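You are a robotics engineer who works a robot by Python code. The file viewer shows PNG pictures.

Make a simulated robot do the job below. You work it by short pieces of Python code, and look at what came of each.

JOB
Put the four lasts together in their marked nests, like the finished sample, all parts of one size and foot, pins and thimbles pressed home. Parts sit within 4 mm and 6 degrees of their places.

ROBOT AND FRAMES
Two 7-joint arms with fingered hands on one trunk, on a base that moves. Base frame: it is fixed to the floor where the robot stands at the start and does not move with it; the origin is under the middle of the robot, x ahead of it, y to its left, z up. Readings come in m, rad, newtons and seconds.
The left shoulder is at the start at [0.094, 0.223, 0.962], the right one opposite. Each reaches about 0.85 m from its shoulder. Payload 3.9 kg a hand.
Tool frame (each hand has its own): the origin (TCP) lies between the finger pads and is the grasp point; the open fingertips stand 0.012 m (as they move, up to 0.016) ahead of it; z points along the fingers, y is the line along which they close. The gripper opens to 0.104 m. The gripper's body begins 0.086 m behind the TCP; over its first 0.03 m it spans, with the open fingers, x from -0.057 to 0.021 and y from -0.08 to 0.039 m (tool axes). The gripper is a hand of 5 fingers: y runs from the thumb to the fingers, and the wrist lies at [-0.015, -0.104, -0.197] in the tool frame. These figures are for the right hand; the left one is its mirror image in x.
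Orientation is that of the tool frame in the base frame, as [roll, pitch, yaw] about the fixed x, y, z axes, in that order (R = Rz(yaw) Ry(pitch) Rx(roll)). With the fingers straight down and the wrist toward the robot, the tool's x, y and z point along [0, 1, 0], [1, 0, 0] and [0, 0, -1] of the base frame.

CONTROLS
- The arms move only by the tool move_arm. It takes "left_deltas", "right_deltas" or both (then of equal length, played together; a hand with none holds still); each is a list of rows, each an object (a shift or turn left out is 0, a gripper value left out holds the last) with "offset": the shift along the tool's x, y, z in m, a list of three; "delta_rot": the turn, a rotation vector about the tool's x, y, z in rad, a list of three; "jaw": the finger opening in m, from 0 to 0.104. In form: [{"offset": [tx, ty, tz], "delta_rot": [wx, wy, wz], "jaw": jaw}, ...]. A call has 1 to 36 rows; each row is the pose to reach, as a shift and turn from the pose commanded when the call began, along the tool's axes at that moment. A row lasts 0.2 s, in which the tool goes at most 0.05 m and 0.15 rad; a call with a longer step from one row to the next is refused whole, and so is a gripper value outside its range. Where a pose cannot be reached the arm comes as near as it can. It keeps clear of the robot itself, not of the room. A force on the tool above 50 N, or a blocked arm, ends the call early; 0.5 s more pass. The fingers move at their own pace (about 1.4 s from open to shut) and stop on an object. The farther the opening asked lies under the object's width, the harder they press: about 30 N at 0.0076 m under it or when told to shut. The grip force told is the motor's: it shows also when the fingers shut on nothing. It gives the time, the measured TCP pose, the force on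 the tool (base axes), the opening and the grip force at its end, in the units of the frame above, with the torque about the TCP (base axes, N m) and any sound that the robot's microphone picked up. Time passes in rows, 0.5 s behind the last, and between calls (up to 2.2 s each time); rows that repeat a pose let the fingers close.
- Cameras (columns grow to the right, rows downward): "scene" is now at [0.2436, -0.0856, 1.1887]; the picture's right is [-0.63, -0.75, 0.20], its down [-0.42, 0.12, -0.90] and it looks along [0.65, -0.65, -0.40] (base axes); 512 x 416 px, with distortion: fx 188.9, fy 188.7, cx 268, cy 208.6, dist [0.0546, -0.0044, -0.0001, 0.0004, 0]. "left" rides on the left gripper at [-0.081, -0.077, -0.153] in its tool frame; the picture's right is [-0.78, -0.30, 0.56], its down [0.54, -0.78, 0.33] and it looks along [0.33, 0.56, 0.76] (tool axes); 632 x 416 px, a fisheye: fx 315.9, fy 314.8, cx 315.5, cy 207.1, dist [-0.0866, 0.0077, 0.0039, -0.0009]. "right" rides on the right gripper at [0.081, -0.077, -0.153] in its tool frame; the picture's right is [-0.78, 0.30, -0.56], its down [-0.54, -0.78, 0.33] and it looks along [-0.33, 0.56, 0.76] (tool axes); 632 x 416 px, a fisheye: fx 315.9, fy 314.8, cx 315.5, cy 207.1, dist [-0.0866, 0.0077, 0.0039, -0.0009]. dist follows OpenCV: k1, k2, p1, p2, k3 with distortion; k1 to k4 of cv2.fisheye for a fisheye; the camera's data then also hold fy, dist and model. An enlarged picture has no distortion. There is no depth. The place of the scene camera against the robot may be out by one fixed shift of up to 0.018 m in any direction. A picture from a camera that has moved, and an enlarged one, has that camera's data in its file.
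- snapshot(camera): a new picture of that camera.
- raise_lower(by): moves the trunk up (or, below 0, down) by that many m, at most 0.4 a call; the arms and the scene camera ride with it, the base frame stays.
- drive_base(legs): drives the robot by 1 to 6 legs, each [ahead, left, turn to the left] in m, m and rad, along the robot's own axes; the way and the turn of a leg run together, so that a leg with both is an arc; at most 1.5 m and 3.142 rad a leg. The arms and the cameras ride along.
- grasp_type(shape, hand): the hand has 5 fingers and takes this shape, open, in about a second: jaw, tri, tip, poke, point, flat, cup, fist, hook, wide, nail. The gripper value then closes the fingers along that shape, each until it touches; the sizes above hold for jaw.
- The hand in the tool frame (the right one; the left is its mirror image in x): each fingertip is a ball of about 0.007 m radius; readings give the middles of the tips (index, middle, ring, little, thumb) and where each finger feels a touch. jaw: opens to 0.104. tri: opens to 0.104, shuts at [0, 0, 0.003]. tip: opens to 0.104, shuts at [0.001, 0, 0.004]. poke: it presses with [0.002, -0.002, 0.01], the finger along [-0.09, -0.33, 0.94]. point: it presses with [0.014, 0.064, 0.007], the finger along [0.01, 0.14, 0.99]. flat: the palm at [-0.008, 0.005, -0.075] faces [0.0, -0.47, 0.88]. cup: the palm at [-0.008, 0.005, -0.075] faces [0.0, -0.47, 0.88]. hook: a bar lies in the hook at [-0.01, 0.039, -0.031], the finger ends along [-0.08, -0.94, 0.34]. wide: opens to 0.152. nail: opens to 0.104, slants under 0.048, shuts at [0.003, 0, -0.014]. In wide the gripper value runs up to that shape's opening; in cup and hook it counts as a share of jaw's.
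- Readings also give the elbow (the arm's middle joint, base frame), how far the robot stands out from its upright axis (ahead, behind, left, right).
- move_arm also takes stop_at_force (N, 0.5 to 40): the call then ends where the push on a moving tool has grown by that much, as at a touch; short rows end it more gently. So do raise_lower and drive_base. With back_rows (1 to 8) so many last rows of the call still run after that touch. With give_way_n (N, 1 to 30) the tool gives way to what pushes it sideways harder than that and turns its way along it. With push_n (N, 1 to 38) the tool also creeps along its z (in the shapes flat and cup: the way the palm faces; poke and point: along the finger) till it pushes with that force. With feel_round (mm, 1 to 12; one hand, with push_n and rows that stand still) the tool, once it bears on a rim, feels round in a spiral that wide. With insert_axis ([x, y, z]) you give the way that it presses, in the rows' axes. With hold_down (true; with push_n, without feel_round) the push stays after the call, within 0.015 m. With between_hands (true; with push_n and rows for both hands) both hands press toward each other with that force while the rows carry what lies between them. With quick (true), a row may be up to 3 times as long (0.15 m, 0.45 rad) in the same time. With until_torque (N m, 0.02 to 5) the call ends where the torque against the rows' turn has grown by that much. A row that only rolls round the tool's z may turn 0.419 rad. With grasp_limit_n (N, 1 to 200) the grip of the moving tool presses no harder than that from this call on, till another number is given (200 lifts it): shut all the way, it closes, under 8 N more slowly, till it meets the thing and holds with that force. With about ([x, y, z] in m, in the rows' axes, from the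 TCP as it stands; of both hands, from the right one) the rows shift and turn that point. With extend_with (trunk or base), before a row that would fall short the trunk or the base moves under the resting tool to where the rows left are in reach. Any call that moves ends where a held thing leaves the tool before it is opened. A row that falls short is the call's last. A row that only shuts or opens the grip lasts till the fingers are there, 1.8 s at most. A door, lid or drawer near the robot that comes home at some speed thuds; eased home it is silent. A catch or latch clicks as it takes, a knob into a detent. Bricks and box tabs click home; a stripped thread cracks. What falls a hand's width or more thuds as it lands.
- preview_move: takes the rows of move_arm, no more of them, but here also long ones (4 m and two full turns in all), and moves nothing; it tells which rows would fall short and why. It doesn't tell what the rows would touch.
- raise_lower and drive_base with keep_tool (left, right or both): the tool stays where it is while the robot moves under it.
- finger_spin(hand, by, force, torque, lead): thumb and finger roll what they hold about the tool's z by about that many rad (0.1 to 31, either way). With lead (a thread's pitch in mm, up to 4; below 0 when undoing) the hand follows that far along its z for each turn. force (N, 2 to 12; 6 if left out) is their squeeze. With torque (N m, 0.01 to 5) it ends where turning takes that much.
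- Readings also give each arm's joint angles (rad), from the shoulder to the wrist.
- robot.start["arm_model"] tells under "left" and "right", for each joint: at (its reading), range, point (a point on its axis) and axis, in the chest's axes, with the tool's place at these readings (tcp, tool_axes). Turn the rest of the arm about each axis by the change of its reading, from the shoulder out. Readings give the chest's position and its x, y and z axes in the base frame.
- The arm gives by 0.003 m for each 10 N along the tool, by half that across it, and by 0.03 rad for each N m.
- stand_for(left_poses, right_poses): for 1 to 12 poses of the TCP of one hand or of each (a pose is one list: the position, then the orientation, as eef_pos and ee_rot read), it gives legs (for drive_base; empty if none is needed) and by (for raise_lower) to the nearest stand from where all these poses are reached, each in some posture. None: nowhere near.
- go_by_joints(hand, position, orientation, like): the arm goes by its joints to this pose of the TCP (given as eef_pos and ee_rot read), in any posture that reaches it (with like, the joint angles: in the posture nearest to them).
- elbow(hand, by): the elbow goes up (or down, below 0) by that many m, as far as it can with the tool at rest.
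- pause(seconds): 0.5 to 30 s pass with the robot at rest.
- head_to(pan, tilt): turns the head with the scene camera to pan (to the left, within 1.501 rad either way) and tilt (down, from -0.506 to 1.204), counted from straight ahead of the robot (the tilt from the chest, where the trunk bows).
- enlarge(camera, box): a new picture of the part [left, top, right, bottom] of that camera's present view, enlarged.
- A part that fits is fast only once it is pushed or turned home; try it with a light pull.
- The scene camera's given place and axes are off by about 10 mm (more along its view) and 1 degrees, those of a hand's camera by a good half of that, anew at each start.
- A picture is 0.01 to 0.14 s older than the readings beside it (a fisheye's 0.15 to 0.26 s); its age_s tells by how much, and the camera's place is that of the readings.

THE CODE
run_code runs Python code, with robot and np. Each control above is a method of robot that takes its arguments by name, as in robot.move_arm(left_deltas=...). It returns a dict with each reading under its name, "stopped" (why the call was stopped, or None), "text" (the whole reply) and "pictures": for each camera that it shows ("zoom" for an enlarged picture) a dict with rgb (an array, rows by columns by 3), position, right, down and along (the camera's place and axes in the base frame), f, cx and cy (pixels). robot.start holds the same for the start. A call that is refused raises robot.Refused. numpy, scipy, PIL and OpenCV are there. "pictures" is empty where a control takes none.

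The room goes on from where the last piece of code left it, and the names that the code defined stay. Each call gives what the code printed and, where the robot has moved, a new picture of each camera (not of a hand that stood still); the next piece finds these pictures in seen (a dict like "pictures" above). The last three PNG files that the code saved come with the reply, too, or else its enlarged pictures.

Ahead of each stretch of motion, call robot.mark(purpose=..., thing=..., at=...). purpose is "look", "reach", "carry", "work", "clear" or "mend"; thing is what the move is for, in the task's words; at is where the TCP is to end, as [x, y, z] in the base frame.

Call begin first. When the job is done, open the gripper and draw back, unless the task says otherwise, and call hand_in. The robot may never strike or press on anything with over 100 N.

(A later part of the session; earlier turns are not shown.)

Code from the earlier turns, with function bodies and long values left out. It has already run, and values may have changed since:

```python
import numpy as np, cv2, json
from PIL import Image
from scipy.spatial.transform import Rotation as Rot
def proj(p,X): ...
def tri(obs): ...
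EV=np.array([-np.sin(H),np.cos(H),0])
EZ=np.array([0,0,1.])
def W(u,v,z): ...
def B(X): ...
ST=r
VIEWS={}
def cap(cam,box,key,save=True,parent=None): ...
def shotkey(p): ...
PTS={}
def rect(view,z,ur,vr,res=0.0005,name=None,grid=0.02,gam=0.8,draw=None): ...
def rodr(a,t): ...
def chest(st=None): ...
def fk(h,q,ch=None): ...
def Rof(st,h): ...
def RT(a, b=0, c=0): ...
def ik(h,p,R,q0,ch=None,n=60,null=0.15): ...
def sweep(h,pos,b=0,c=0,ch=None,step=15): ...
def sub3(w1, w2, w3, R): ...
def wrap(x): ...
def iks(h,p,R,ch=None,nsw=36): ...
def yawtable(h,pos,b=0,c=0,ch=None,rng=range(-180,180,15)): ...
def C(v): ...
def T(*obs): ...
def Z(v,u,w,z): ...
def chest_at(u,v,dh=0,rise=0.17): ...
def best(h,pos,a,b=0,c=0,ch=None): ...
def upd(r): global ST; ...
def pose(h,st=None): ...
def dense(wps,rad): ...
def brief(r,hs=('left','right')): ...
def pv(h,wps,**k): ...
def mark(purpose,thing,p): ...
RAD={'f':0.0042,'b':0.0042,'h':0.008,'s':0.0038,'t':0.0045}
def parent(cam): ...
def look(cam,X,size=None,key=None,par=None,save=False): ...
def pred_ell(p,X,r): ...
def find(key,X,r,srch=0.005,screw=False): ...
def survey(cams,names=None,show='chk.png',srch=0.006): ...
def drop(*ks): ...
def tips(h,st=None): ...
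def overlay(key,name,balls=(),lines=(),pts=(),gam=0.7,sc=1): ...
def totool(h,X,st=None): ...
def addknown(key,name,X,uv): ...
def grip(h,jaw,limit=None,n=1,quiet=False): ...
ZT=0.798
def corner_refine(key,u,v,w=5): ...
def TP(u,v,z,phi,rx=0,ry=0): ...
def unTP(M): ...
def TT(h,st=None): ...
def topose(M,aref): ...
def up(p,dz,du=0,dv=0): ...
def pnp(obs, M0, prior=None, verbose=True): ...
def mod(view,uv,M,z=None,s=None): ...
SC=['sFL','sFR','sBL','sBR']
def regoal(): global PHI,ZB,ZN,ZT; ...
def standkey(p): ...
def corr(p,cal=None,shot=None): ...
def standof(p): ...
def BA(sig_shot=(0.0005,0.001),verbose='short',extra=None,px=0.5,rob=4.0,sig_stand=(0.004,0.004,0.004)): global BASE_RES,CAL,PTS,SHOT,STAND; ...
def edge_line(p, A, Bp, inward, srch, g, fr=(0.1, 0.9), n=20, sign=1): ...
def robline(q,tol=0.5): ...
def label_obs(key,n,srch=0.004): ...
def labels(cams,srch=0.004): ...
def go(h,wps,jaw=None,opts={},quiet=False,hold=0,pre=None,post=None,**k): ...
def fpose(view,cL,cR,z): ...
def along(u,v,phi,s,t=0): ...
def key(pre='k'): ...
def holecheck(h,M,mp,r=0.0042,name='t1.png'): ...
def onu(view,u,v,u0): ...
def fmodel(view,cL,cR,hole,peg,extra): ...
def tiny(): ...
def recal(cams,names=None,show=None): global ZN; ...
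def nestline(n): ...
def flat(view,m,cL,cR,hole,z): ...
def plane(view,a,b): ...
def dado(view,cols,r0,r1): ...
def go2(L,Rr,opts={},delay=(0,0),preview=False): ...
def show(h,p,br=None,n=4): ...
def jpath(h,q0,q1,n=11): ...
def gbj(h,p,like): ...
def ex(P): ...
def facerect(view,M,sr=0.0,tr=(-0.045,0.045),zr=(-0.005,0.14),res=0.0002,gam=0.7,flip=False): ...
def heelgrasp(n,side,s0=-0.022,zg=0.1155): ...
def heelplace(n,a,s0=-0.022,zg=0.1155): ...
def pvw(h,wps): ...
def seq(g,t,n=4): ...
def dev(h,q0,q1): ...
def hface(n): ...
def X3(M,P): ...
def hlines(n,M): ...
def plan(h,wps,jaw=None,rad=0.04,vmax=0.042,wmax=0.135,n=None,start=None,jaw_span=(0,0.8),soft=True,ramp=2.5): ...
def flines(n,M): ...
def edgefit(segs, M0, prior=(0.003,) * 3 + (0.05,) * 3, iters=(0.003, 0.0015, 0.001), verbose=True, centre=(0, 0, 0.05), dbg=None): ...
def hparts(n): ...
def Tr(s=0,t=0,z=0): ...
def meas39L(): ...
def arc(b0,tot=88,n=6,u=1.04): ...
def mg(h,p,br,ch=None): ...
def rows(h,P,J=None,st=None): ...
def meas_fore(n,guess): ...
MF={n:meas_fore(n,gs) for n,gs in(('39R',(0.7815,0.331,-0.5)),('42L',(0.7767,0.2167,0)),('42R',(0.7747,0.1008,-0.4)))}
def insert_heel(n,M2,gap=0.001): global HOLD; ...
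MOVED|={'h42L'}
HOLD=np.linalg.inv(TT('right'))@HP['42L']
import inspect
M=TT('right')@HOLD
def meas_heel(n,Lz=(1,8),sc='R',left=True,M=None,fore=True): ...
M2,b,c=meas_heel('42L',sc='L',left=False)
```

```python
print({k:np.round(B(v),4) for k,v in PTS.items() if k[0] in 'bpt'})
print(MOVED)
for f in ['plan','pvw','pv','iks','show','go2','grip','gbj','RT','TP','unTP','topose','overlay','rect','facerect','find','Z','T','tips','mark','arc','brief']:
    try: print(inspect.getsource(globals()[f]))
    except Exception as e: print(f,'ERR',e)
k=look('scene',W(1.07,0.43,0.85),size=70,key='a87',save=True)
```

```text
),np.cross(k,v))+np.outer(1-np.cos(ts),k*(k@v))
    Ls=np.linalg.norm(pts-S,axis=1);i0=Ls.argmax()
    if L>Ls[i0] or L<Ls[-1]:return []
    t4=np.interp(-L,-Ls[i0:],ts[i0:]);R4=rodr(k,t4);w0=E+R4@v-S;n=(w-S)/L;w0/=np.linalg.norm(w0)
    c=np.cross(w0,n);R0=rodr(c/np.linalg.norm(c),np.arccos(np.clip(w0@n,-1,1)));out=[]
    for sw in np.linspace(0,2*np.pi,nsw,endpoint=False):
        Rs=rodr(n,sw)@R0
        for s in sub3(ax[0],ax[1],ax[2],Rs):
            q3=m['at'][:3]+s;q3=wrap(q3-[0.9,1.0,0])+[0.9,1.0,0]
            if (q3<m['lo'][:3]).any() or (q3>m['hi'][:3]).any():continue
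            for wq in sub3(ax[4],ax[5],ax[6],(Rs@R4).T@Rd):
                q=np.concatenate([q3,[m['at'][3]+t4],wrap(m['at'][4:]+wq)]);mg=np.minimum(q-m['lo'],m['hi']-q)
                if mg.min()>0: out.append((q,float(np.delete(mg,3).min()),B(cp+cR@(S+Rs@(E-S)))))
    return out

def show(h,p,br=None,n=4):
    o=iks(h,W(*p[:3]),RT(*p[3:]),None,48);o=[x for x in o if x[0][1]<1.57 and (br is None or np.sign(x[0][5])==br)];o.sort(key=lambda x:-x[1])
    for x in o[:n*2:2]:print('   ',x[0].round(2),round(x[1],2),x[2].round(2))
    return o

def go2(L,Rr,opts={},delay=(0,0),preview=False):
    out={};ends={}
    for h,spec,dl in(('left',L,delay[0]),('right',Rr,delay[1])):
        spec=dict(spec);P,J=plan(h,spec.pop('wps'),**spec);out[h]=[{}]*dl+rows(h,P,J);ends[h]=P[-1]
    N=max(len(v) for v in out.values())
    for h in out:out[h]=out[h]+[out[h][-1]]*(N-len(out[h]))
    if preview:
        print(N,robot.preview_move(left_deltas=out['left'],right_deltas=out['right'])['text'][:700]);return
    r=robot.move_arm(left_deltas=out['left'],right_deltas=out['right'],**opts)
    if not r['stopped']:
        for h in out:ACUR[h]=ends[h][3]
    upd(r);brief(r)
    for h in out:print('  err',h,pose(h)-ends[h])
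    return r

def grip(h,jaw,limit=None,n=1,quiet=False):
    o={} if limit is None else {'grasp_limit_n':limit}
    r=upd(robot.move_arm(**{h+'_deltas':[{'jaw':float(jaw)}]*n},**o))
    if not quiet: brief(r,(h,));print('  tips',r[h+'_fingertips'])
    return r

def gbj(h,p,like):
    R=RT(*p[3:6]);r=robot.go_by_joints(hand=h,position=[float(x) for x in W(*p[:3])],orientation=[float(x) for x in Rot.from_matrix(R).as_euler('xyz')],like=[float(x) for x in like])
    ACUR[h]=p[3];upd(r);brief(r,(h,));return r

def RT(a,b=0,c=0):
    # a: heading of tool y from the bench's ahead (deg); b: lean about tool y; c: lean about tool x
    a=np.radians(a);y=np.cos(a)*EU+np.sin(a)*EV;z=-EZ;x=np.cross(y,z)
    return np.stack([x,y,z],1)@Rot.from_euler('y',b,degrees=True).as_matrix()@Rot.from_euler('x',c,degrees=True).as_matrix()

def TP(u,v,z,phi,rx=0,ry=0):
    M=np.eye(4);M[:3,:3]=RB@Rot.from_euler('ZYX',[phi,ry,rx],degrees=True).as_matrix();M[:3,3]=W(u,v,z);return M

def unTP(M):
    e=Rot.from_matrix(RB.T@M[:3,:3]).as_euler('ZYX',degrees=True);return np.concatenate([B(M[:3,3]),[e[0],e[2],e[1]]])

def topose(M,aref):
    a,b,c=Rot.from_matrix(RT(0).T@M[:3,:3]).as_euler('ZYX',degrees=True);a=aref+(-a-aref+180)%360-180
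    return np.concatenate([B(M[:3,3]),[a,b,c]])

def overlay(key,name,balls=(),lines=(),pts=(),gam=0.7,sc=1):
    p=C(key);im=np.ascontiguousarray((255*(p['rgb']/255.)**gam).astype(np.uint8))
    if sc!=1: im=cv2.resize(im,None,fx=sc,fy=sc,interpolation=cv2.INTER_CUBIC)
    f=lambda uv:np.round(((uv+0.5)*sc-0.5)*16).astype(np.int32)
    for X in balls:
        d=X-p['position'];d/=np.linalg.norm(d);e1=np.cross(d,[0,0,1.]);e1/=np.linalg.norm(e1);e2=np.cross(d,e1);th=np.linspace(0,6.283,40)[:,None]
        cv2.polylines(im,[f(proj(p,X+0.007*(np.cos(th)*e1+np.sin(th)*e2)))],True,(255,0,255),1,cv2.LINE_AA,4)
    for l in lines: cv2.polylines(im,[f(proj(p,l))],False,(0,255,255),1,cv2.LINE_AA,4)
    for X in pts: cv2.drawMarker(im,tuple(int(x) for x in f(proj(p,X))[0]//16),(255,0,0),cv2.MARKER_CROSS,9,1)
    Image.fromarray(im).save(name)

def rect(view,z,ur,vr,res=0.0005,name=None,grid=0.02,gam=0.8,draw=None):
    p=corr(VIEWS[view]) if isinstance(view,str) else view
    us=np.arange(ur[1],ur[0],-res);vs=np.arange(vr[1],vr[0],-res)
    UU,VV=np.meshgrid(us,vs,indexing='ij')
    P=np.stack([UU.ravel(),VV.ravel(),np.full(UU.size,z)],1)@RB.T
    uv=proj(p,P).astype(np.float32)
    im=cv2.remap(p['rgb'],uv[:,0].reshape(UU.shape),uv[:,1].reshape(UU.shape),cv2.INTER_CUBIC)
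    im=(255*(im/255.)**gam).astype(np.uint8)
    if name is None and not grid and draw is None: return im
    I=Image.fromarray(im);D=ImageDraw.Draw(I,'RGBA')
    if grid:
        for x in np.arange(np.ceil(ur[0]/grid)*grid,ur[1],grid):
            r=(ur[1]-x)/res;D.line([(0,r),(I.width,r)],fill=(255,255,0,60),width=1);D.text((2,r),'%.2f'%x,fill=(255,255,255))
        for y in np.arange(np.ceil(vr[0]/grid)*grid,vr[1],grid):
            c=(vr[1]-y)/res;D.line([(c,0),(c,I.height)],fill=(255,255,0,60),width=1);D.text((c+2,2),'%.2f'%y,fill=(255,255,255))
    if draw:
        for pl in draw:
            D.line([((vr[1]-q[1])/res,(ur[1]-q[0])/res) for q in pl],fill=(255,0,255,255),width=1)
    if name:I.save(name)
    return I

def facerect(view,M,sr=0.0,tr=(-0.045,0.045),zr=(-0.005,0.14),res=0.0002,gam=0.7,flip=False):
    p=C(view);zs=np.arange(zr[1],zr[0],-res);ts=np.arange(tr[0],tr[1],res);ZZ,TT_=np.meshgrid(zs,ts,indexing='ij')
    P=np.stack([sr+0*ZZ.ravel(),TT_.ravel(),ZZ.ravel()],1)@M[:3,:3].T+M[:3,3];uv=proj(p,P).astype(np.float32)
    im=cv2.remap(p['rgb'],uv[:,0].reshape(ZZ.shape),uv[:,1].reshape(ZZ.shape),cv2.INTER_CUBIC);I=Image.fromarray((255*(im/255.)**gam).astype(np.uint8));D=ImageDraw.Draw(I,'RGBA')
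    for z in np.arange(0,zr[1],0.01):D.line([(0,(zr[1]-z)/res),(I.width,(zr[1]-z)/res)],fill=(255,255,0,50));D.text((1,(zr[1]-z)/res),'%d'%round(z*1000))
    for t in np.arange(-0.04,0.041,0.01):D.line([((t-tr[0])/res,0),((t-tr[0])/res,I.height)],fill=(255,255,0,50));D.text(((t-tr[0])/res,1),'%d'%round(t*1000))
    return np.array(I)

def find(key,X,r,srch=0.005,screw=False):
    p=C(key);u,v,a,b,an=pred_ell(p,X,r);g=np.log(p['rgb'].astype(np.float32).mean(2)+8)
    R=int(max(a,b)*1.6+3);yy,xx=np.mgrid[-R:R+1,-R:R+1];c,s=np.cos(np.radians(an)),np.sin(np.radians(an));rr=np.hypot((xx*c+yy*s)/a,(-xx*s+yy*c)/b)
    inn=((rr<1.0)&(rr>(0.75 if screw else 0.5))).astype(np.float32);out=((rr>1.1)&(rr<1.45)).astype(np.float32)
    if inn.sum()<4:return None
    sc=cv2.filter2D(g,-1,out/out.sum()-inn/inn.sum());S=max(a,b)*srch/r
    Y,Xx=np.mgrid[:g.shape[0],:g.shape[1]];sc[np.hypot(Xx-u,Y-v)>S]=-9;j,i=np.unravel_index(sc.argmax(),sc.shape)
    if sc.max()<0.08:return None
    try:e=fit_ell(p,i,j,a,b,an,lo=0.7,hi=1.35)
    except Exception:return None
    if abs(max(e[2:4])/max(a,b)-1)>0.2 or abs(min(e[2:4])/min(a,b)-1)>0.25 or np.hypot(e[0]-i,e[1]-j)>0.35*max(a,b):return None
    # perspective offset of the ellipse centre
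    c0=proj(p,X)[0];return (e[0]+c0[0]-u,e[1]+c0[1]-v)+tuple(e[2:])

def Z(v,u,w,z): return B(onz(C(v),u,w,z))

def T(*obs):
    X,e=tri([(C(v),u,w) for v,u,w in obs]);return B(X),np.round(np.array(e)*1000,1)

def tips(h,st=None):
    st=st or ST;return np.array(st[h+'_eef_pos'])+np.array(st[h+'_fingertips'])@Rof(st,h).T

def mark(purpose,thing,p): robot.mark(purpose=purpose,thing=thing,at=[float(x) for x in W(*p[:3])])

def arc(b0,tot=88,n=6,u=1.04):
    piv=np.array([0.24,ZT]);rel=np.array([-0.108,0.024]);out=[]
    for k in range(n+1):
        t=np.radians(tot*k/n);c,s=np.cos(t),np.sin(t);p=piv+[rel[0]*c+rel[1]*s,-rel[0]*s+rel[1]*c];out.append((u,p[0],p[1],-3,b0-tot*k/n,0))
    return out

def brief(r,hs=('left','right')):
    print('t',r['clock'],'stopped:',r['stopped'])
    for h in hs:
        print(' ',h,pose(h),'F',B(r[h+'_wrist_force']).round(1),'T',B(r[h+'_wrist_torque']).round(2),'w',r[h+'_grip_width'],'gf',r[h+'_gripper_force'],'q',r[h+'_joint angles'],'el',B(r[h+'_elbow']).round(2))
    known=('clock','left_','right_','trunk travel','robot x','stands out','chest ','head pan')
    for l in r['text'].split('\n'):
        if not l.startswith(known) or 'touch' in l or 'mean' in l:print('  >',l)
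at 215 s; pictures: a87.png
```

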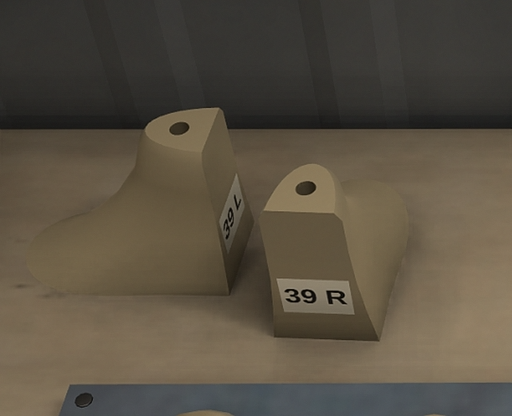

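```python
print({k:np.round(B(v),4) for k,v in PTS.items() if k[0] in 'bpt'})
print(MOVED)
print([k for k in VIEWS if k[0]!='v'])
```

```text
{'b39L': array([1.0908, 0.464 , 0.8882]), 'b39R': array([1.0495, 0.398 , 0.8882]), 'b42L': array([1.0122, 0.8653, 0.8883]), 'b42R': array([0.9062, 0.855 , 0.8883]), 't1': array([0.6808, 0.0076, 0.8482]), 't2': array([ 0.6803, -0.0403,  0.8482]), 't3': array([ 0.6798, -0.0884,  0.8482]), 't4': array([ 0.6793, -0.1364,  0.8482])}
{'x2cR', 'f42L', 'L39L_1', 'L39L_2', 'L42L_0', 'L42R_2', 'k_i0', 'n39L', 'x1hole', 'L39R_3', 'k_r2', 'L39R_1', 'L39L_3', 'h42R', 'n39R', 'L42L_1', 'x2hole', 'n42L', 'k_r0', 'x1tB', 'L42R_3', 'x1cR', 'f42R', 'L42L_3', 'x1cL', 'L39R_0', 'k_m0', 'h39R', 'h39L', 'f39L', 'x2cL', 'L39L_0', 'k_r1', 'h42L', 'L42L_2', 'L39R_2', 'f39R', 'x3hole', 'L42R_1', 'L42R_0'}
(h, p, R, ch=None, nsw=36)
['s0a', 's0b', 'l0a', 'l0b', 'r0a', 'r0b', 's0', 'r0', 'l0', 's1a', 's1b', 's1c', 's1d', 's1e', 's1f', 'r1a', 'r1b', 'l1a', 'l1b', 'l1c', 'r1c', 's1g', 'l1d', 'r1d', 's1h', 'l1e', 'a1', 'a2', 'a3', 'a4', 'a5', 'g1', 'a6', 'g2', 'a7', 'a8', 'a9', 'a10', 'g3', 'a11', 'g4', 'g5', 'a12', 'a13', 'a14', 'a15', 'a16', 'a17', 'a18', 'g42R', 'g42Rb', 'a20', 'a21', 'a22', 'g42Rc', 'g42Rd', 'g42Re', 'a23', 'a24', 'a25', 'a26', 'a27', 'a28', 'a29', 'a30', 'a31', 'a32', 'a33', 'a34', 'a35', 'a36', 'a37', 'sN', 'a38', 'a39', 'a40', 'a41', 'a42', 'a43', 'a44', 'a45', 'a46', 'a47', 'a48', 'a49', 'a50', 'a51', 'a52', 'a53', 'a54', 'a55', 'a56', 'a57', 'a58', 'a59', 'a60', 'a61', 'a62', 'a63', 'a64', 'a65', 'a66', 'a67', 'a68', 'a69', 'a70', 'a71', 'a72', 'a73', 'a74', 'a75', 'a76', 'a77', 'a78', 'a79', 'a80', 'a81', 'a82', 'a83', 'a84', 'a86', 'a87']
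at 215 s; pictures: none, as the robot has not moved
```

```python
print('39R top', Z('a87',262,211,0.8882),Z('a87',336,214,0.8882),Z('a87',318,164,0.8882),'hole',Z('a87',305,188,0.8882))
print('39R base',Z('a87',275,337,ZT),Z('a87',379,341,ZT))
print('39L top', Z('a87',201,151,0.8882),Z('a87',219,108,0.8882),Z('a87',145,129,0.8882),'hole',Z('a87',179,128,0.8882))
print('39L base',Z('a87',229,294,ZT),Z('a87',28,250,ZT))
ims=[]
for k in ['a59','a39','s1b','l1a']:
    Image.fromarray(VIEWS[k]['rgb']).resize((500,int(500*VIEWS[k]['rgb'].shape[0]/VIEWS[k]['rgb'].shape[1]))).save('t_%s.png'%k)
    ims.append(Image.open('t_%s.png'%k))
S=Image.new('RGB',(1000,1000))
for i,im in enumerate(ims):S.paste(im,((i%2)*500,(i//2)*500))
S.save('t1.png')
```

```text
39R top [1.0349 0.415  0.8882] [1.0326 0.3818 0.8882] [1.0651 0.3945 0.8882] hole [1.0493 0.3981 0.8882]
39R base [1.0359 0.4232 0.7995] [1.0326 0.3722 0.7995]
39L top [1.0746 0.4502 0.8882] [1.1051 0.4479 0.8882] [1.0903 0.4799 0.8882] hole [1.0908 0.464  0.8882]
39L base [1.0639 0.4509 0.7995] [1.0956 0.5605 0.7995]
at 215 s; pictures: t_s1b.png, t_l1a.png, t1.png
```

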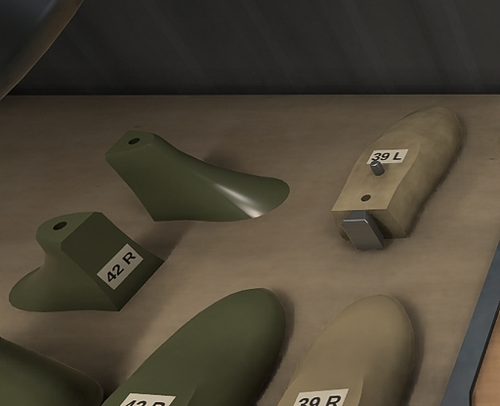

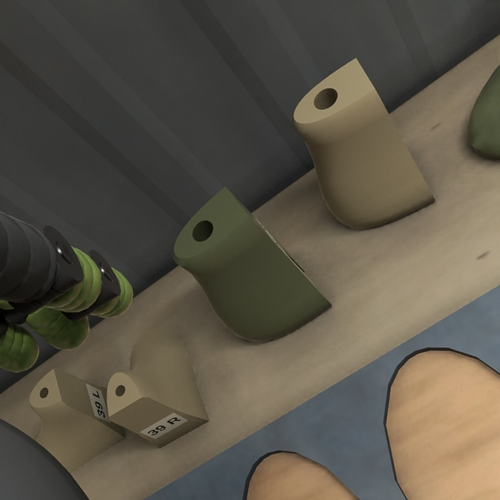

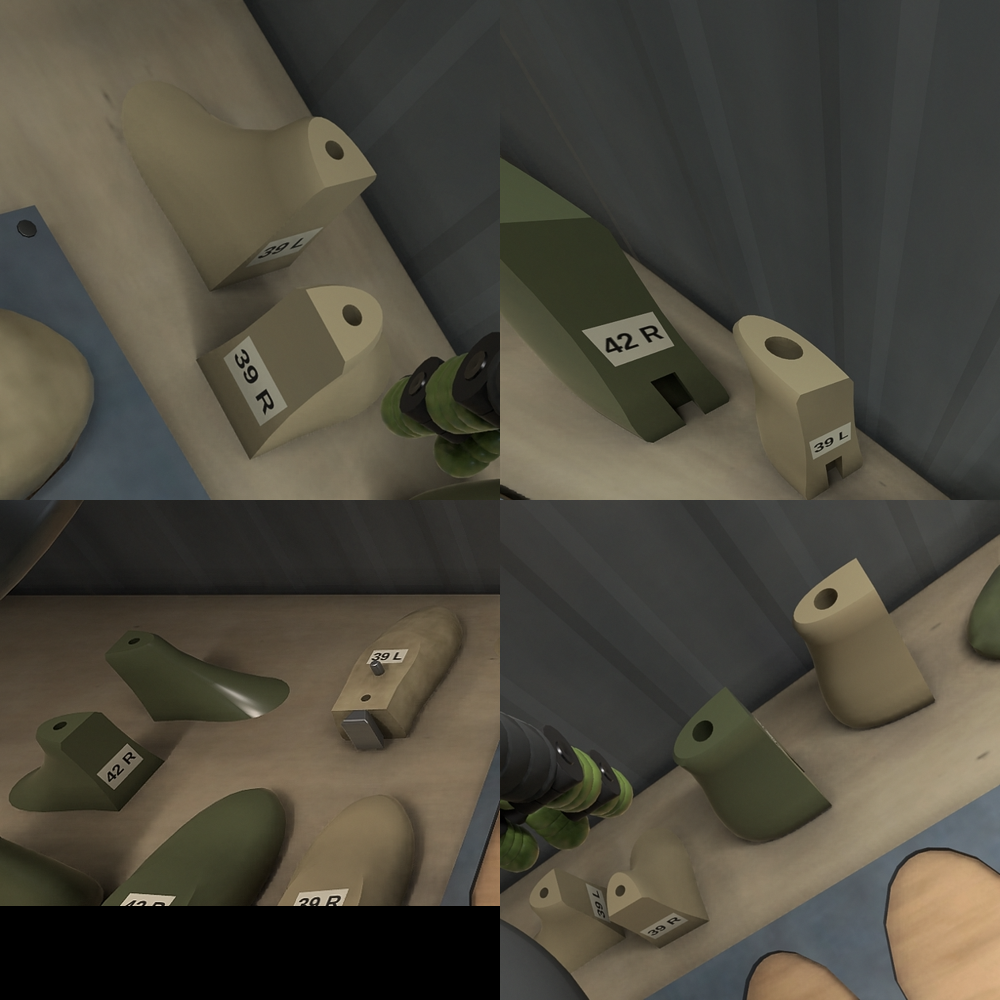

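```python
BP={'39R':TP(*along(1.0494,0.398,-3.8,-0.0151,-0.0007),ZT,-3.8),'39L':TP(*along(1.0908,0.464,85.7,-0.0151,0.0007),ZT,85.7)}
for n in BP:print(n,unTP(BP[n]))
parL=parent('left');TL=TT('left')
def predcam(h,p,par=None):
    par=corr(par or parent(h));T0=TT(h);T1=np.eye(4);T1[:3,:3]=RT(*p[3:6]);T1[:3,3]=W(*p[:3]);D=T1@np.linalg.inv(T0);q=dict(par)
    q['position']=X3(D,par['position'])[0]
    for k in('right','down','along'):q[k]=D[:3,:3]@np.array(par[k])
    return q
M=TT('right')@HOLD
for p in [(1.048,0.398,0.98,-94,0,0),(1.03,0.42,1.0,-100,0,0),(1.0,0.44,1.0,-100,0,0),(1.02,0.42,0.99,-105,0,0)]:
    q=predcam('left',p,parL);print(p,B(q['position']),proj(q,X3(M,[[0,0.03,0],[0,-0.03,0],[0,0,0.047],[0,0,0.11]])).round(0).tolist())
    pvw('left',[p])
print(tips('right').round(4), np.array(ST['right_fingertips']))
```

```text
39R [ 1.0343  0.3983  0.7995 -3.8     0.      0.    ]
39L [ 1.089   0.449   0.7995 85.7     0.      0.    ]
(1.048, 0.398, 0.98, -94, 0, 0) [0.9788 0.478  1.1353] [[498.0, 41.0], [466.0, 22.0], [472.0, 4.0], [455.0, -37.0]]
every row is in reach
(1.03, 0.42, 1.0, -100, 0, 0) [0.9695 0.5068 1.1553] [[458.0, 49.0], [429.0, 34.0], [432.0, 17.0], [413.0, -19.0]]
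every row is in reach
(1.0, 0.44, 1.0, -100, 0, 0) [0.9395 0.5268 1.1553] [[435.0, 55.0], [407.0, 41.0], [407.0, 24.0], [386.0, -11.0]]
every row is in reach
(1.02, 0.42, 0.99, -105, 0, 0) [0.9673 0.5118 1.1453] [[434.0, 49.0], [403.0, 37.0], [405.0, 18.0], [383.0, -17.0]]
every row is in reach
[[ 0.6813 -0.3802  0.9729]
 [ 0.6928 -0.3926  0.974 ]
 [ 0.6807 -0.4199  1.0452]
 [ 0.6881 -0.4298  1.0513]
 [ 0.649  -0.4218  0.9746]] [[ 0.0083  0.0244  0.0044]
 [-0.0086  0.0243  0.0044]
 [-0.0248 -0.0035 -0.0658]
 [-0.0374 -0.0049 -0.0711]
 [ 0.0002 -0.0277  0.0034]]
at 215 s; pictures: scene
```

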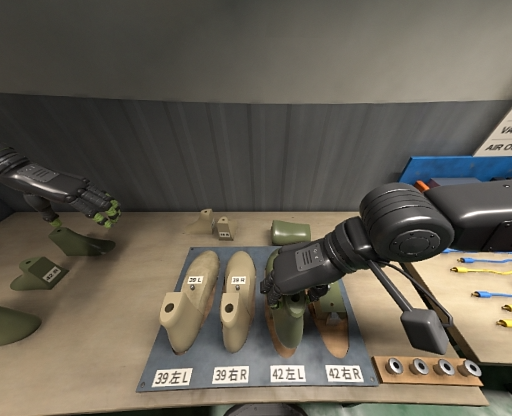

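```python
mark('reach','instep block 39R',(1.046,0.398,0.862))
upd(robot.grasp_type(shape='tri',hand='left'))
go('left',[(1.03,0.42,1.0,-100,0,0)],jaw=0.062,hold=1)
hp=hparts('42L');M=TT('right')@HOLD
recal(['left','scene','right'],names=SC+['b39R','b39L'])
a=look('left',X3(M,[0,0,0.0])[0],size=95)
overlay(a,'t1.png',lines=hlines('42L',M2)+flines('42L',MF['42L']))
Image.fromarray((255*(VIEWS[a]['rgb']/255.)**0.6).astype(np.uint8)).save('t2.png')
```

```text
t 218.6 stopped: None
  left [  1.03     0.4173   0.9992 -99.8374  -0.2292  -0.0233] F [ 0.3  0.2 -0.6] T [-0.02  0.01 -0.01] w 0.0618 gf 0.1 q [1.466, 0.415, -0.951, 0.874, 1.723, -1.716, -1.243] el [0.78 0.6  1.11]
  > right_touch: [[0.0079, 0.0193, 0.0038], [-0.0089, 0.0226, 0.0053], -, -, [-0.0027, -0.0245, 0.0025]]
  > left joints allow a turn about the tool's z of: [0.349, -3.84]
  err [-0.     -0.0027 -0.0008  0.1626 -0.2292 -0.0233] 12 rows
GOAL {'39L': array([0.7829, 0.4471]), '39R': array([0.7814, 0.3312]), '42L': array([0.7756, 0.2179]), '42R': array([0.7744, 0.102 ])} PHI -0.58 dz 0.0016 scale 0.9985235823847126
29 obs; shots [array([ 0.1,  0.3,  1.1,  0.5, -0.8, -0.7]), array([ 0. ,  0.1,  0.1, -0.1, -0.3,  0.2]), array([-0.6, -1. , -0.8, -0.8, -0.1,  0. ])]
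at 219 s; pictures: scene, left, t1.png, t2.png
```

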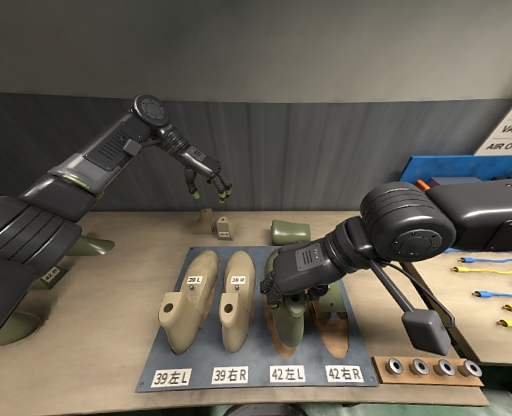

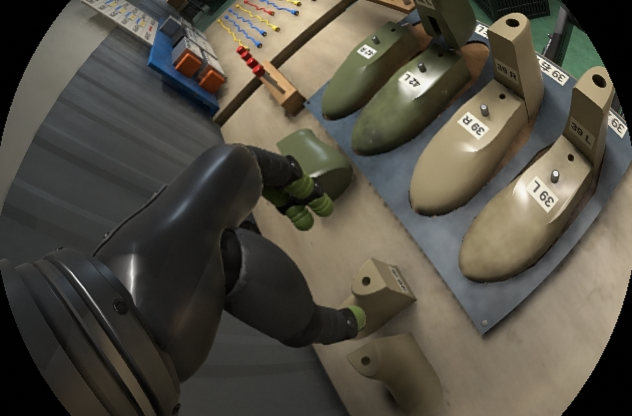

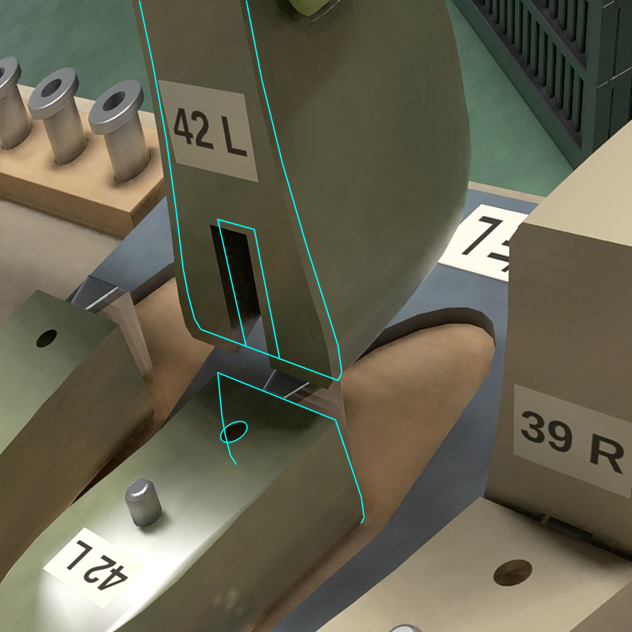

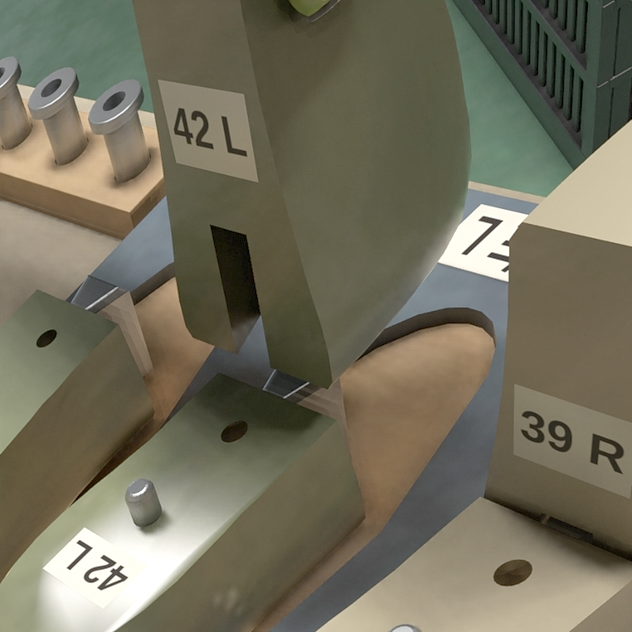

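```python
b=look('scene',X3(M,[-0.01,0,0.07])[0],size=75);c=look('right',X3(M,[0,0,0.07])[0],size=200)
bot=np.array([[0,0.027,0],[0,0.009,0]]);bot2=np.array([[0,-0.009,0],[0,-0.027,0]])
segs=[(c,hp['R'][1:5]),(c,hp['hole']),(b,hp['hole']),(b,hp['L'][1:6]),(a,hp['L'][1:7]),(a,hp['R'][1:7]),(a,hp['slot']),(a,bot),(a,bot2)]
M3=edgefit(segs,M2@TP(0,0,0,0)@np.linalg.inv(TP(0,0,0,0)),iters=(0.005,0.0025,0.0012,0.001))
D=np.linalg.inv(MF['42L'])@M3;print('rel',D[:3,3],Rot.from_matrix(D[:3,:3]).as_rotvec(degrees=True))
for k,nm in((a,'t1.png'),(b,'t2.png'),(c,'t3.png')):overlay(k,nm,lines=hlines('42L',M3)+flines('42L',MF['42L']))
```

```text
fit [ 0.7771  0.2123  0.8688  0.518  -0.2833 -0.8426] sd [0.0001 0.0001 0.0003 0.0025 0.0026 0.0035]
   res [('v479', 28, -0.0), ('v479', 34, -0.13), ('v478', 34, -0.19), ('v478', 37, -0.27), ('v477', 58, -0.11), ('v477', 58, -0.12), ('v477', 70, 0.02), ('v477', 11, 0.27), ('v477', 11, 0.07)]
rel [ 0.0008 -0.0047  0.0595] [-0.2742 -0.8349  0.4135]
at 219 s; pictures: t1.png, t2.png, t3.png
```

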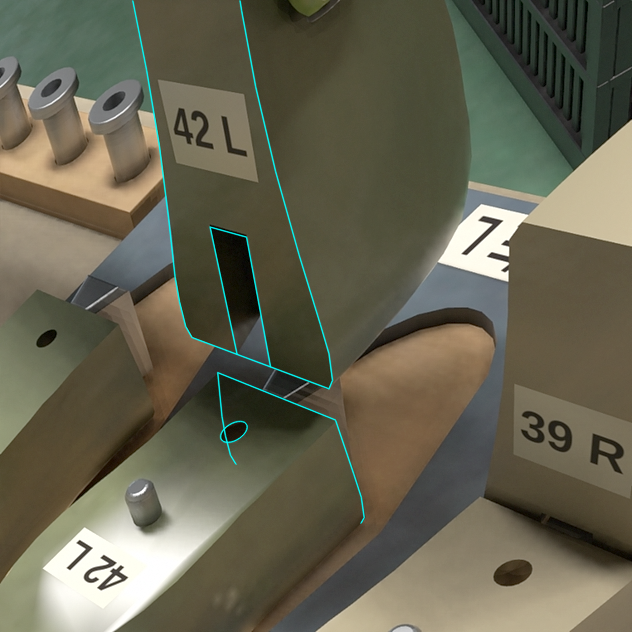

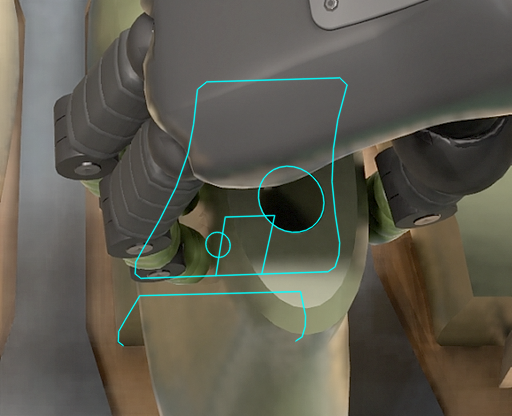

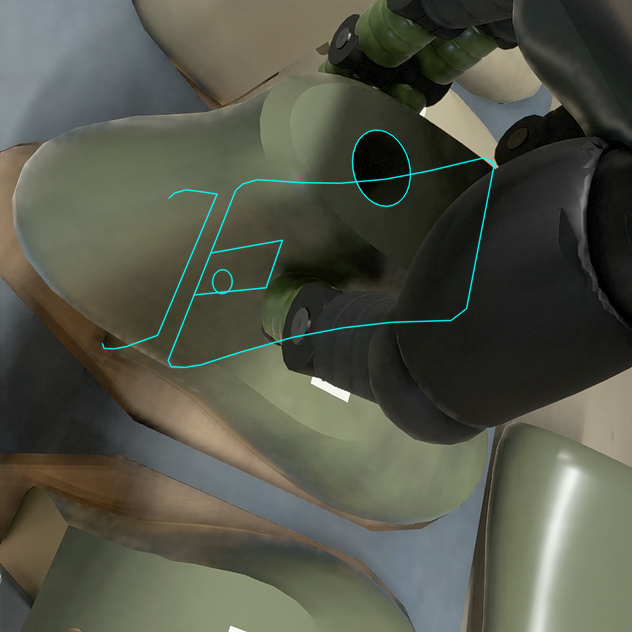

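```python
r=insert_heel('42L',M3)
```

```text
[-0.0002  0.0044 -0.0591 -0.4296  0.8348 -0.2749]
t 222.8 stopped: stopped in row 18 (right hand): the force on the tool changed by as much as was asked; the commanded pose now lies on the row's line, as far along as the tool got
  right [ 0.7519  0.2176  0.9192 89.9835 -3.0367 -0.2058] F [ 0.7  0.9 -2.6] T [ 0.02 -0.01 -0.02] w 0.033 gf 30.0 q [1.89, 0.745, -2.005, 2.295, 1.553, -0.604, -0.094] el [ 0.71 -0.17  1.21]
  > right_touch: [[0.0087, 0.0201, 0.0041], [-0.0088, 0.021, 0.0051], -, -, [-0.0001, -0.0231, 0.0033]]
  > right joints allow a turn about the tool's z of: [0.698, -3.316]
  > stopped in row 18 (right hand): the force on the tool changed by as much as was asked; the commanded pose now lies on the row's line, as far along as the tool got
  err [ 0.0011  0.0015  0.0044  0.0859 -0.0899  0.0351] 18 rows
[ 0.7766  0.2184  0.8098  0.1865 -0.0414 -0.0986]
at 223 s; pictures: scene, right, t1.png
```

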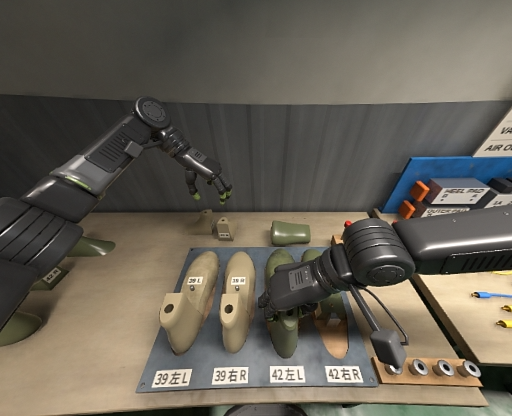

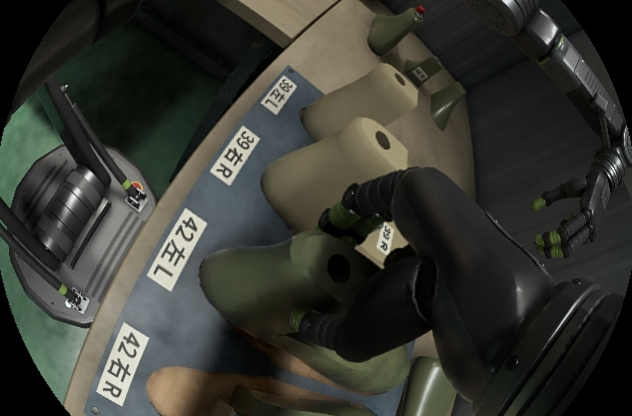

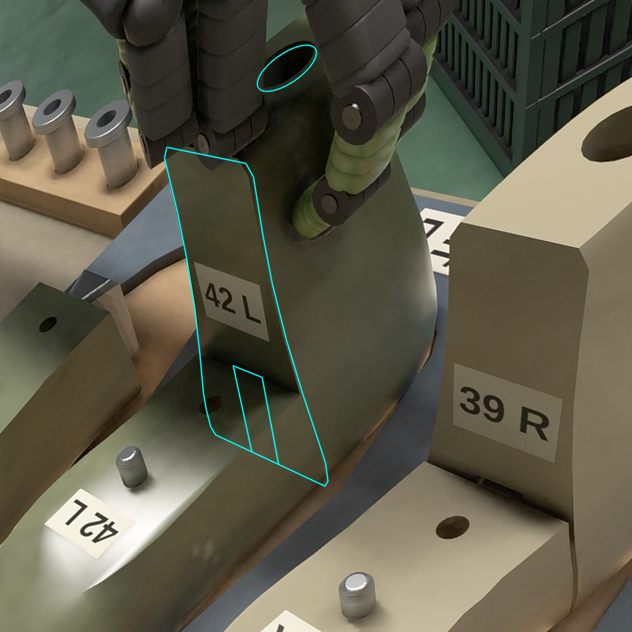

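```python
MH={'42L':TT('right')@HOLD}
k=look('left',PTS['t1']-[0,0,0.015],size=60,key='a88',save=True)
k=look('scene',PTS['t3']-[0,0,0.015],size=80,key='a89',save=True)
for t in ['t1','t2','t3','t4']:
    X=B(PTS[t]);print(t,X);pvw('right',[up(pose('right'),0.07),(X[0],X[1],0.95,90,0,0),(X[0],X[1],0.848,90,0,0)])
```

```text
t1 [0.6806 0.0078 0.8482]
every row is in reach
t2 [ 0.6801 -0.0402  0.8482]
every row is in reach
t3 [ 0.6796 -0.0883  0.8482]
every row is in reach
t4 [ 0.6791 -0.1363  0.8483]
every row is in reach
at 223 s; pictures: scene, a89.png
```

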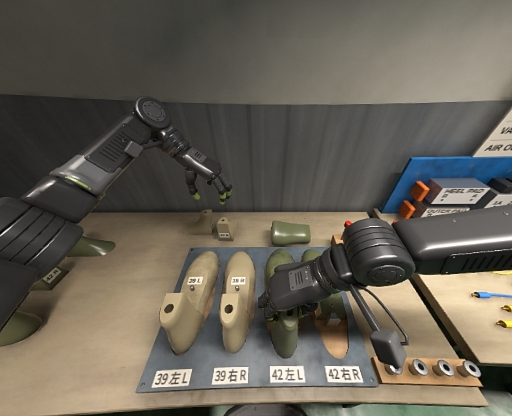

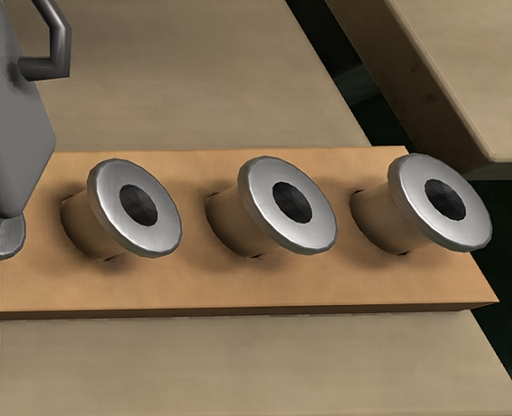

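```python
th=np.linspace(0,6.283,40)
def circ(X,r,ax=None):
    ax=EZ if ax is None else ax/np.linalg.norm(ax);e1=np.cross(ax,EV);e1/=np.linalg.norm(e1);e2=np.cross(ax,e1)
    return X+r*(np.outer(np.cos(th),e1)+np.outer(np.sin(th),e2))
def thl(X,ax=None):
    ax=EZ if ax is None else ax
    return [circ(X,0.0045,ax),circ(X,0.012,ax),circ(X-0.004*ax,0.012,ax),circ(X-0.03*ax,0.008,ax)]
cap('left',[365,0,425,45],'a88',save=False)
overlay('a88','t1.png',lines=thl(PTS['t1'])+thl(PTS['t2']),sc=2)
overlay('a89','t2.png',lines=thl(PTS['t3'])+thl(PTS['t2']),sc=2)
print(RAD)
```

```text
{'f': 0.0042, 'b': 0.0042, 'h': 0.008, 's': 0.0038, 't': 0.0045, 'n': 0.0043}
at 223 s; pictures: t1.png, t2.png
```

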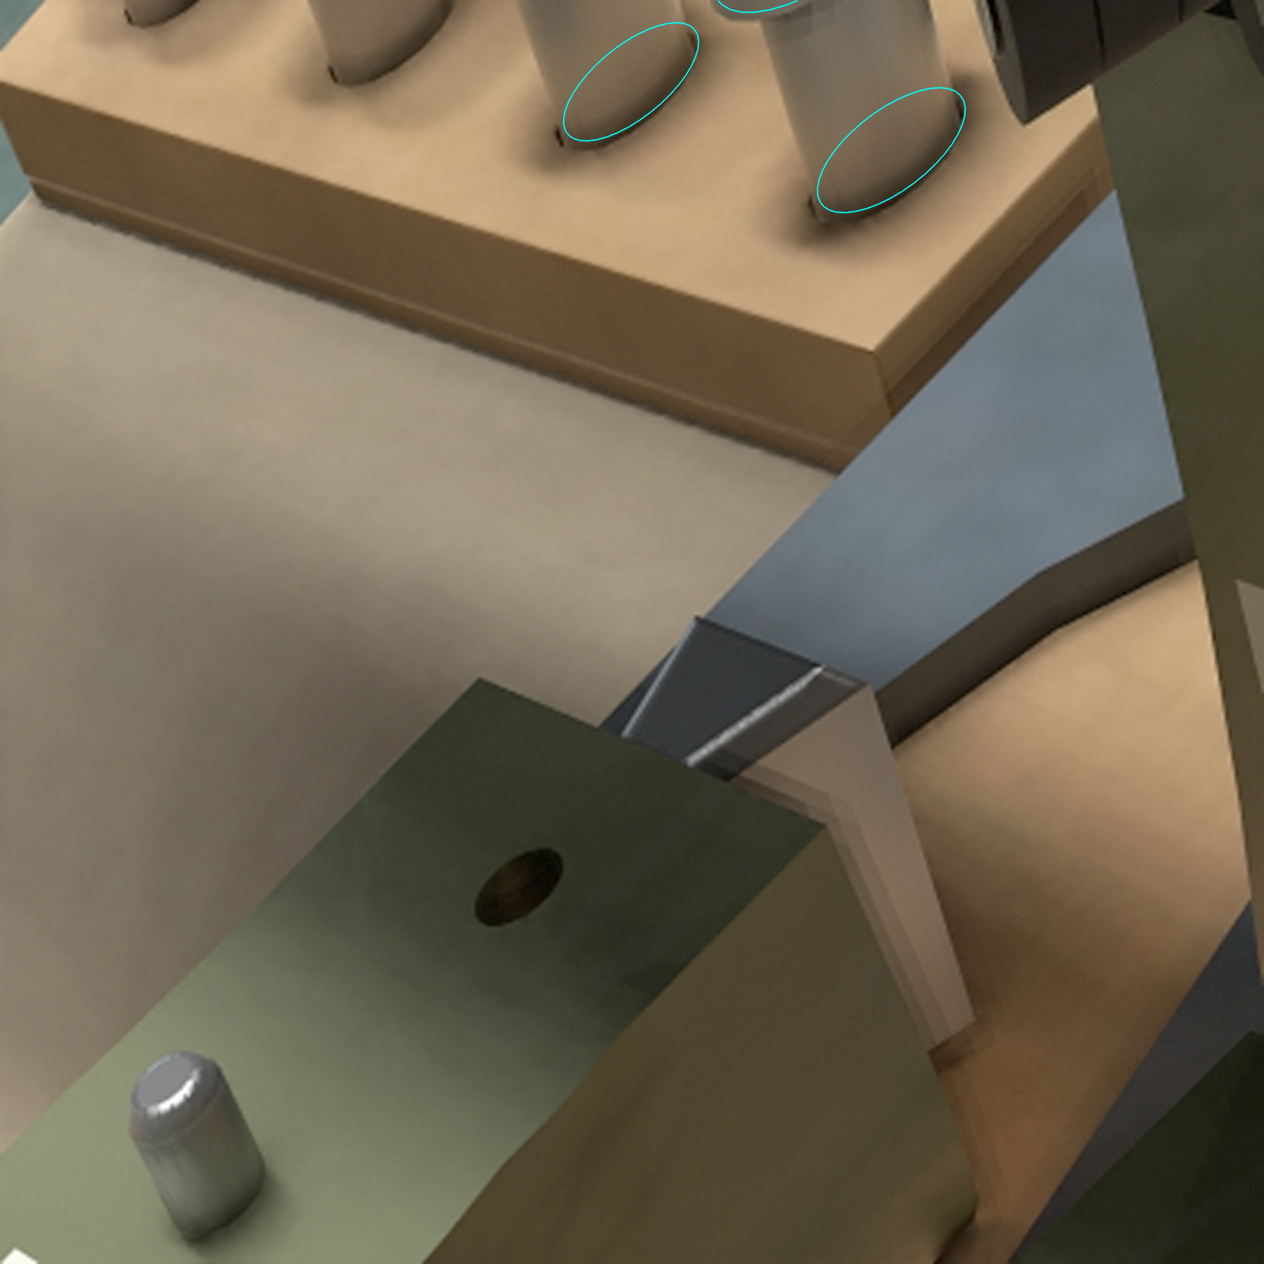

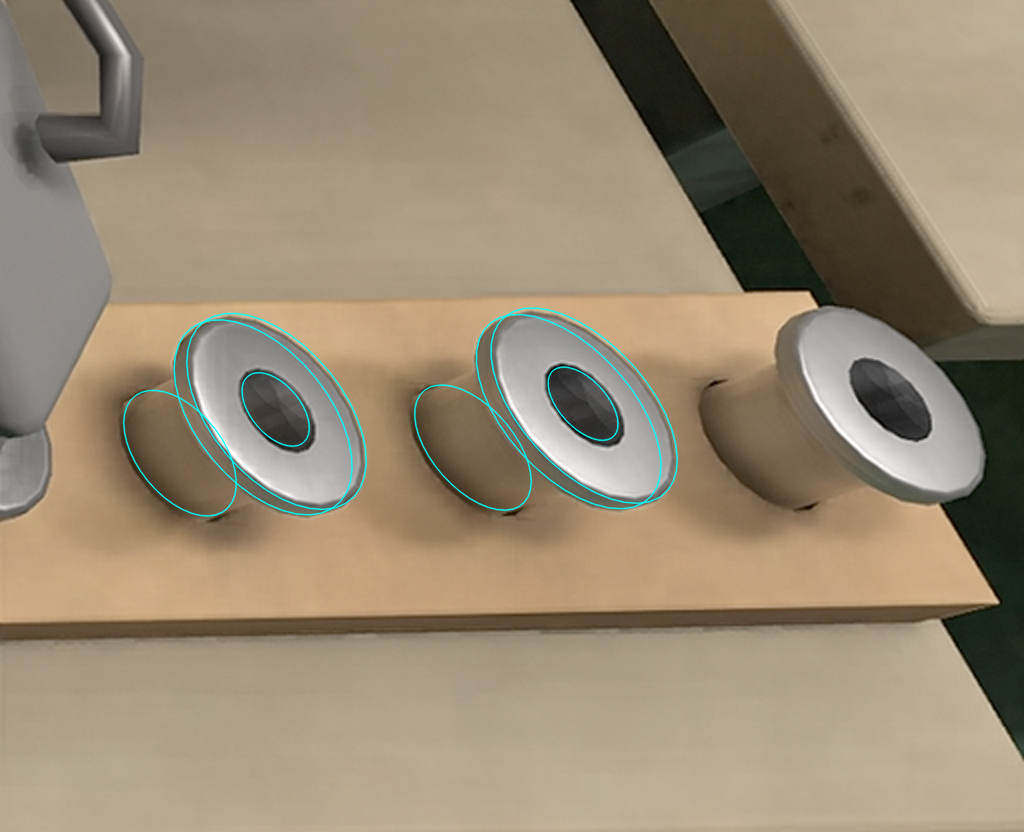

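```python
p=pose('right');mark('clear','heel 42L',up(p,0.065))
grip('right',0.064)
X=B(PTS['t1']);mark('reach','thimble',(X[0],X[1],0.85))
go('right',[up(p,0.07),(0.70,0.06,0.98,90,0,0),(X[0],X[1]+0.001,0.93,90,0,0),(X[0],X[1]+0.001,0.882,90,0,0)],jaw=0.036,jaw_span=(0.35,0.8),rad=0.025,vmax=0.036,ramp=3,hold=1)
print(np.array(ST['right_fingertips']))
recal(['left','scene','right'],names=SC+['t1','t2','t3','t4','b39R','b39L'])
c=look('right',PTS['t1']+[0,0,0.01],size=130)
overlay(c,'t1.png',lines=thl(PTS['t1'])+thl(PTS['t2']),balls=tips('right')[[0,1,4]])
```

```text
t 225.3 stopped: None
  right [ 0.7505  0.2198  0.9194 89.9835 -3.0367 -0.0913] F [-0.6  0.1  0.4] T [ 0.01 -0.02 -0.02] w 0.064 gf 0.0 q [1.888, 0.74, -2.004, 2.293, 1.55, -0.604, -0.089] el [ 0.71 -0.17  1.21]
  > left_mean force: [-0.17, 0.08, 0.04]
  > right_mean force: [-0.02, 0.11, -0.36]
  > right joints allow a turn about the tool's z of: [0.698, -3.316]
  tips [[0.0082, 0.0395, 0.0035], [-0.0087, 0.0389, 0.0035], [-0.0255, -0.0069, -0.0555], [-0.0361, -0.0088, -0.0617], [0.0008, -0.04, 0.0031]]
t 228.5 stopped: None
  right [ 0.6808  0.0069  0.8813 89.7543 -0.2292 -0.4923] F [-0.5 -0.2  0.8] T [0.01 0.   0.01] w 0.037 gf 0.0 q [1.742, 1.616, -2.002, 2.368, 1.904, -0.949, -1.045] el [ 0.47 -0.29  1.15]
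  > right joints allow a turn about the tool's z of: [0.349, -2.967]
  err [ 0.0002 -0.0018 -0.0007 -0.2457 -0.2292 -0.4923] 15 rows
[[ 0.0083  0.0244  0.0035]
 [-0.0088  0.0251  0.0032]
 [-0.0255 -0.0069 -0.0555]
 [-0.0372 -0.0076 -0.0621]
 [ 0.     -0.0263  0.0035]]
GOAL {'39L': array([0.7829, 0.4472]), '39R': array([0.7814, 0.3313]), '42L': array([0.7755, 0.218 ]), '42R': array([0.7744, 0.1022])} PHI -0.58 dz 0.0016 scale 0.9984761272144775
36 obs; shots [array([-1.9, -0.1, -0.8,  0.3,  1.2, -1.3]), array([ 0.1,  0. ,  0.1, -0. , -0.3,  0.3]), array([-0.9, -1. ,  0.1,  1.1,  0.8,  0.4])]
at 228 s; pictures: scene, right, t1.png
```

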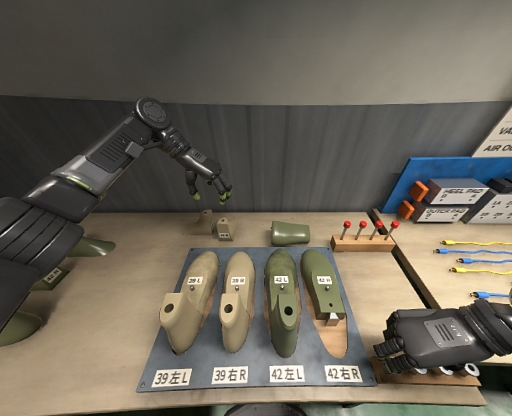

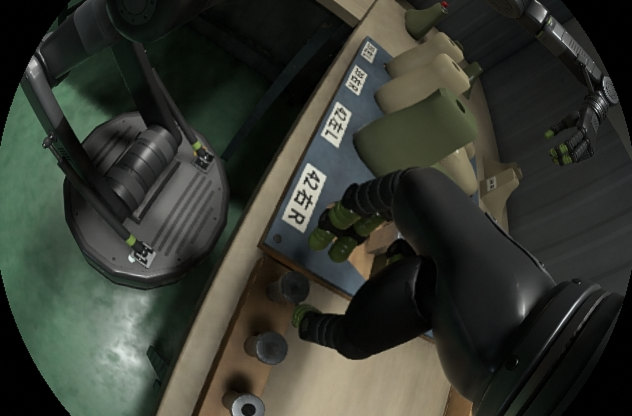

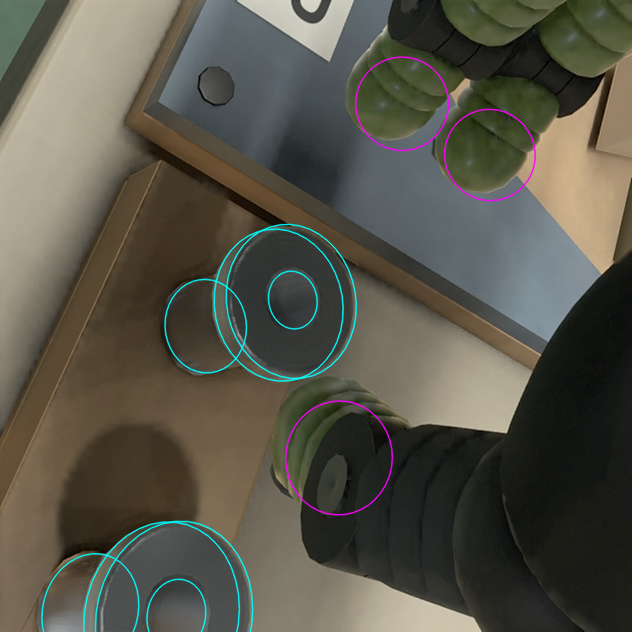

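```python
p=pose('right');tg=np.array([p[0]+0.0006,p[1]+0.0003,0.8495,90,0,0])
go('right',[tg],vmax=0.012,jaw=0.034)
r=grip('right',0.0,limit=20)
c=look('right',PTS['t1'],size=110)
overlay(c,'t1.png',lines=thl(PTS['t1']),balls=tips('right')[[0,1,4]])
Image.fromarray((255*(VIEWS[c]['rgb']/255.)**0.55).astype(np.uint8)).save('t2.png')
```

```text
t 230.6 stopped: None
  right [ 0.6811  0.0094  0.8477 90.27    0.3438  0.3777] F [-0.1 -0.4 -0.2] T [ 0.04 -0.05 -0.04] w 0.0348 gf 0.1 q [1.665, 1.557, -2.051, 2.332, 1.841, -0.86, -1.063] el [ 0.49 -0.29  1.15]
  > right joints allow a turn about the tool's z of: [0.524, -3.142]
  err [-0.0003  0.0022 -0.0018  0.27    0.3438  0.3777] 7 rows
t 231.9 stopped: None
  right [ 0.6812  0.0092  0.8476 90.1554  0.3438  0.3777] F [ 0.4 -0.8  0.3] T [-0.03  0.01  0.  ] w 0.0182 gf 13.7 q [1.665, 1.557, -2.051, 2.332, 1.841, -0.859, -1.063] el [ 0.49 -0.29  1.15]
  > left_mean force: [0.07, 0.35, -0.16]
  > right_mean force: [0.12, 0.36, 0.19]
  > right_touch: [[0.0063, 0.0082, 0.0032], [-0.0075, 0.01, 0.0025], -, -, [-0.0014, -0.0107, 0.0014]]
  > right joints allow a turn about the tool's z of: [0.524, -3.142]
  tips [[0.0079, 0.0123, 0.003], [-0.0094, 0.0151, 0.0034], [-0.0242, -0.007, -0.0583], [-0.0363, -0.0072, -0.0643], [-0.0003, -0.016, 0.0022]]
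at 232 s; pictures: scene, right, t1.png, t2.png
```

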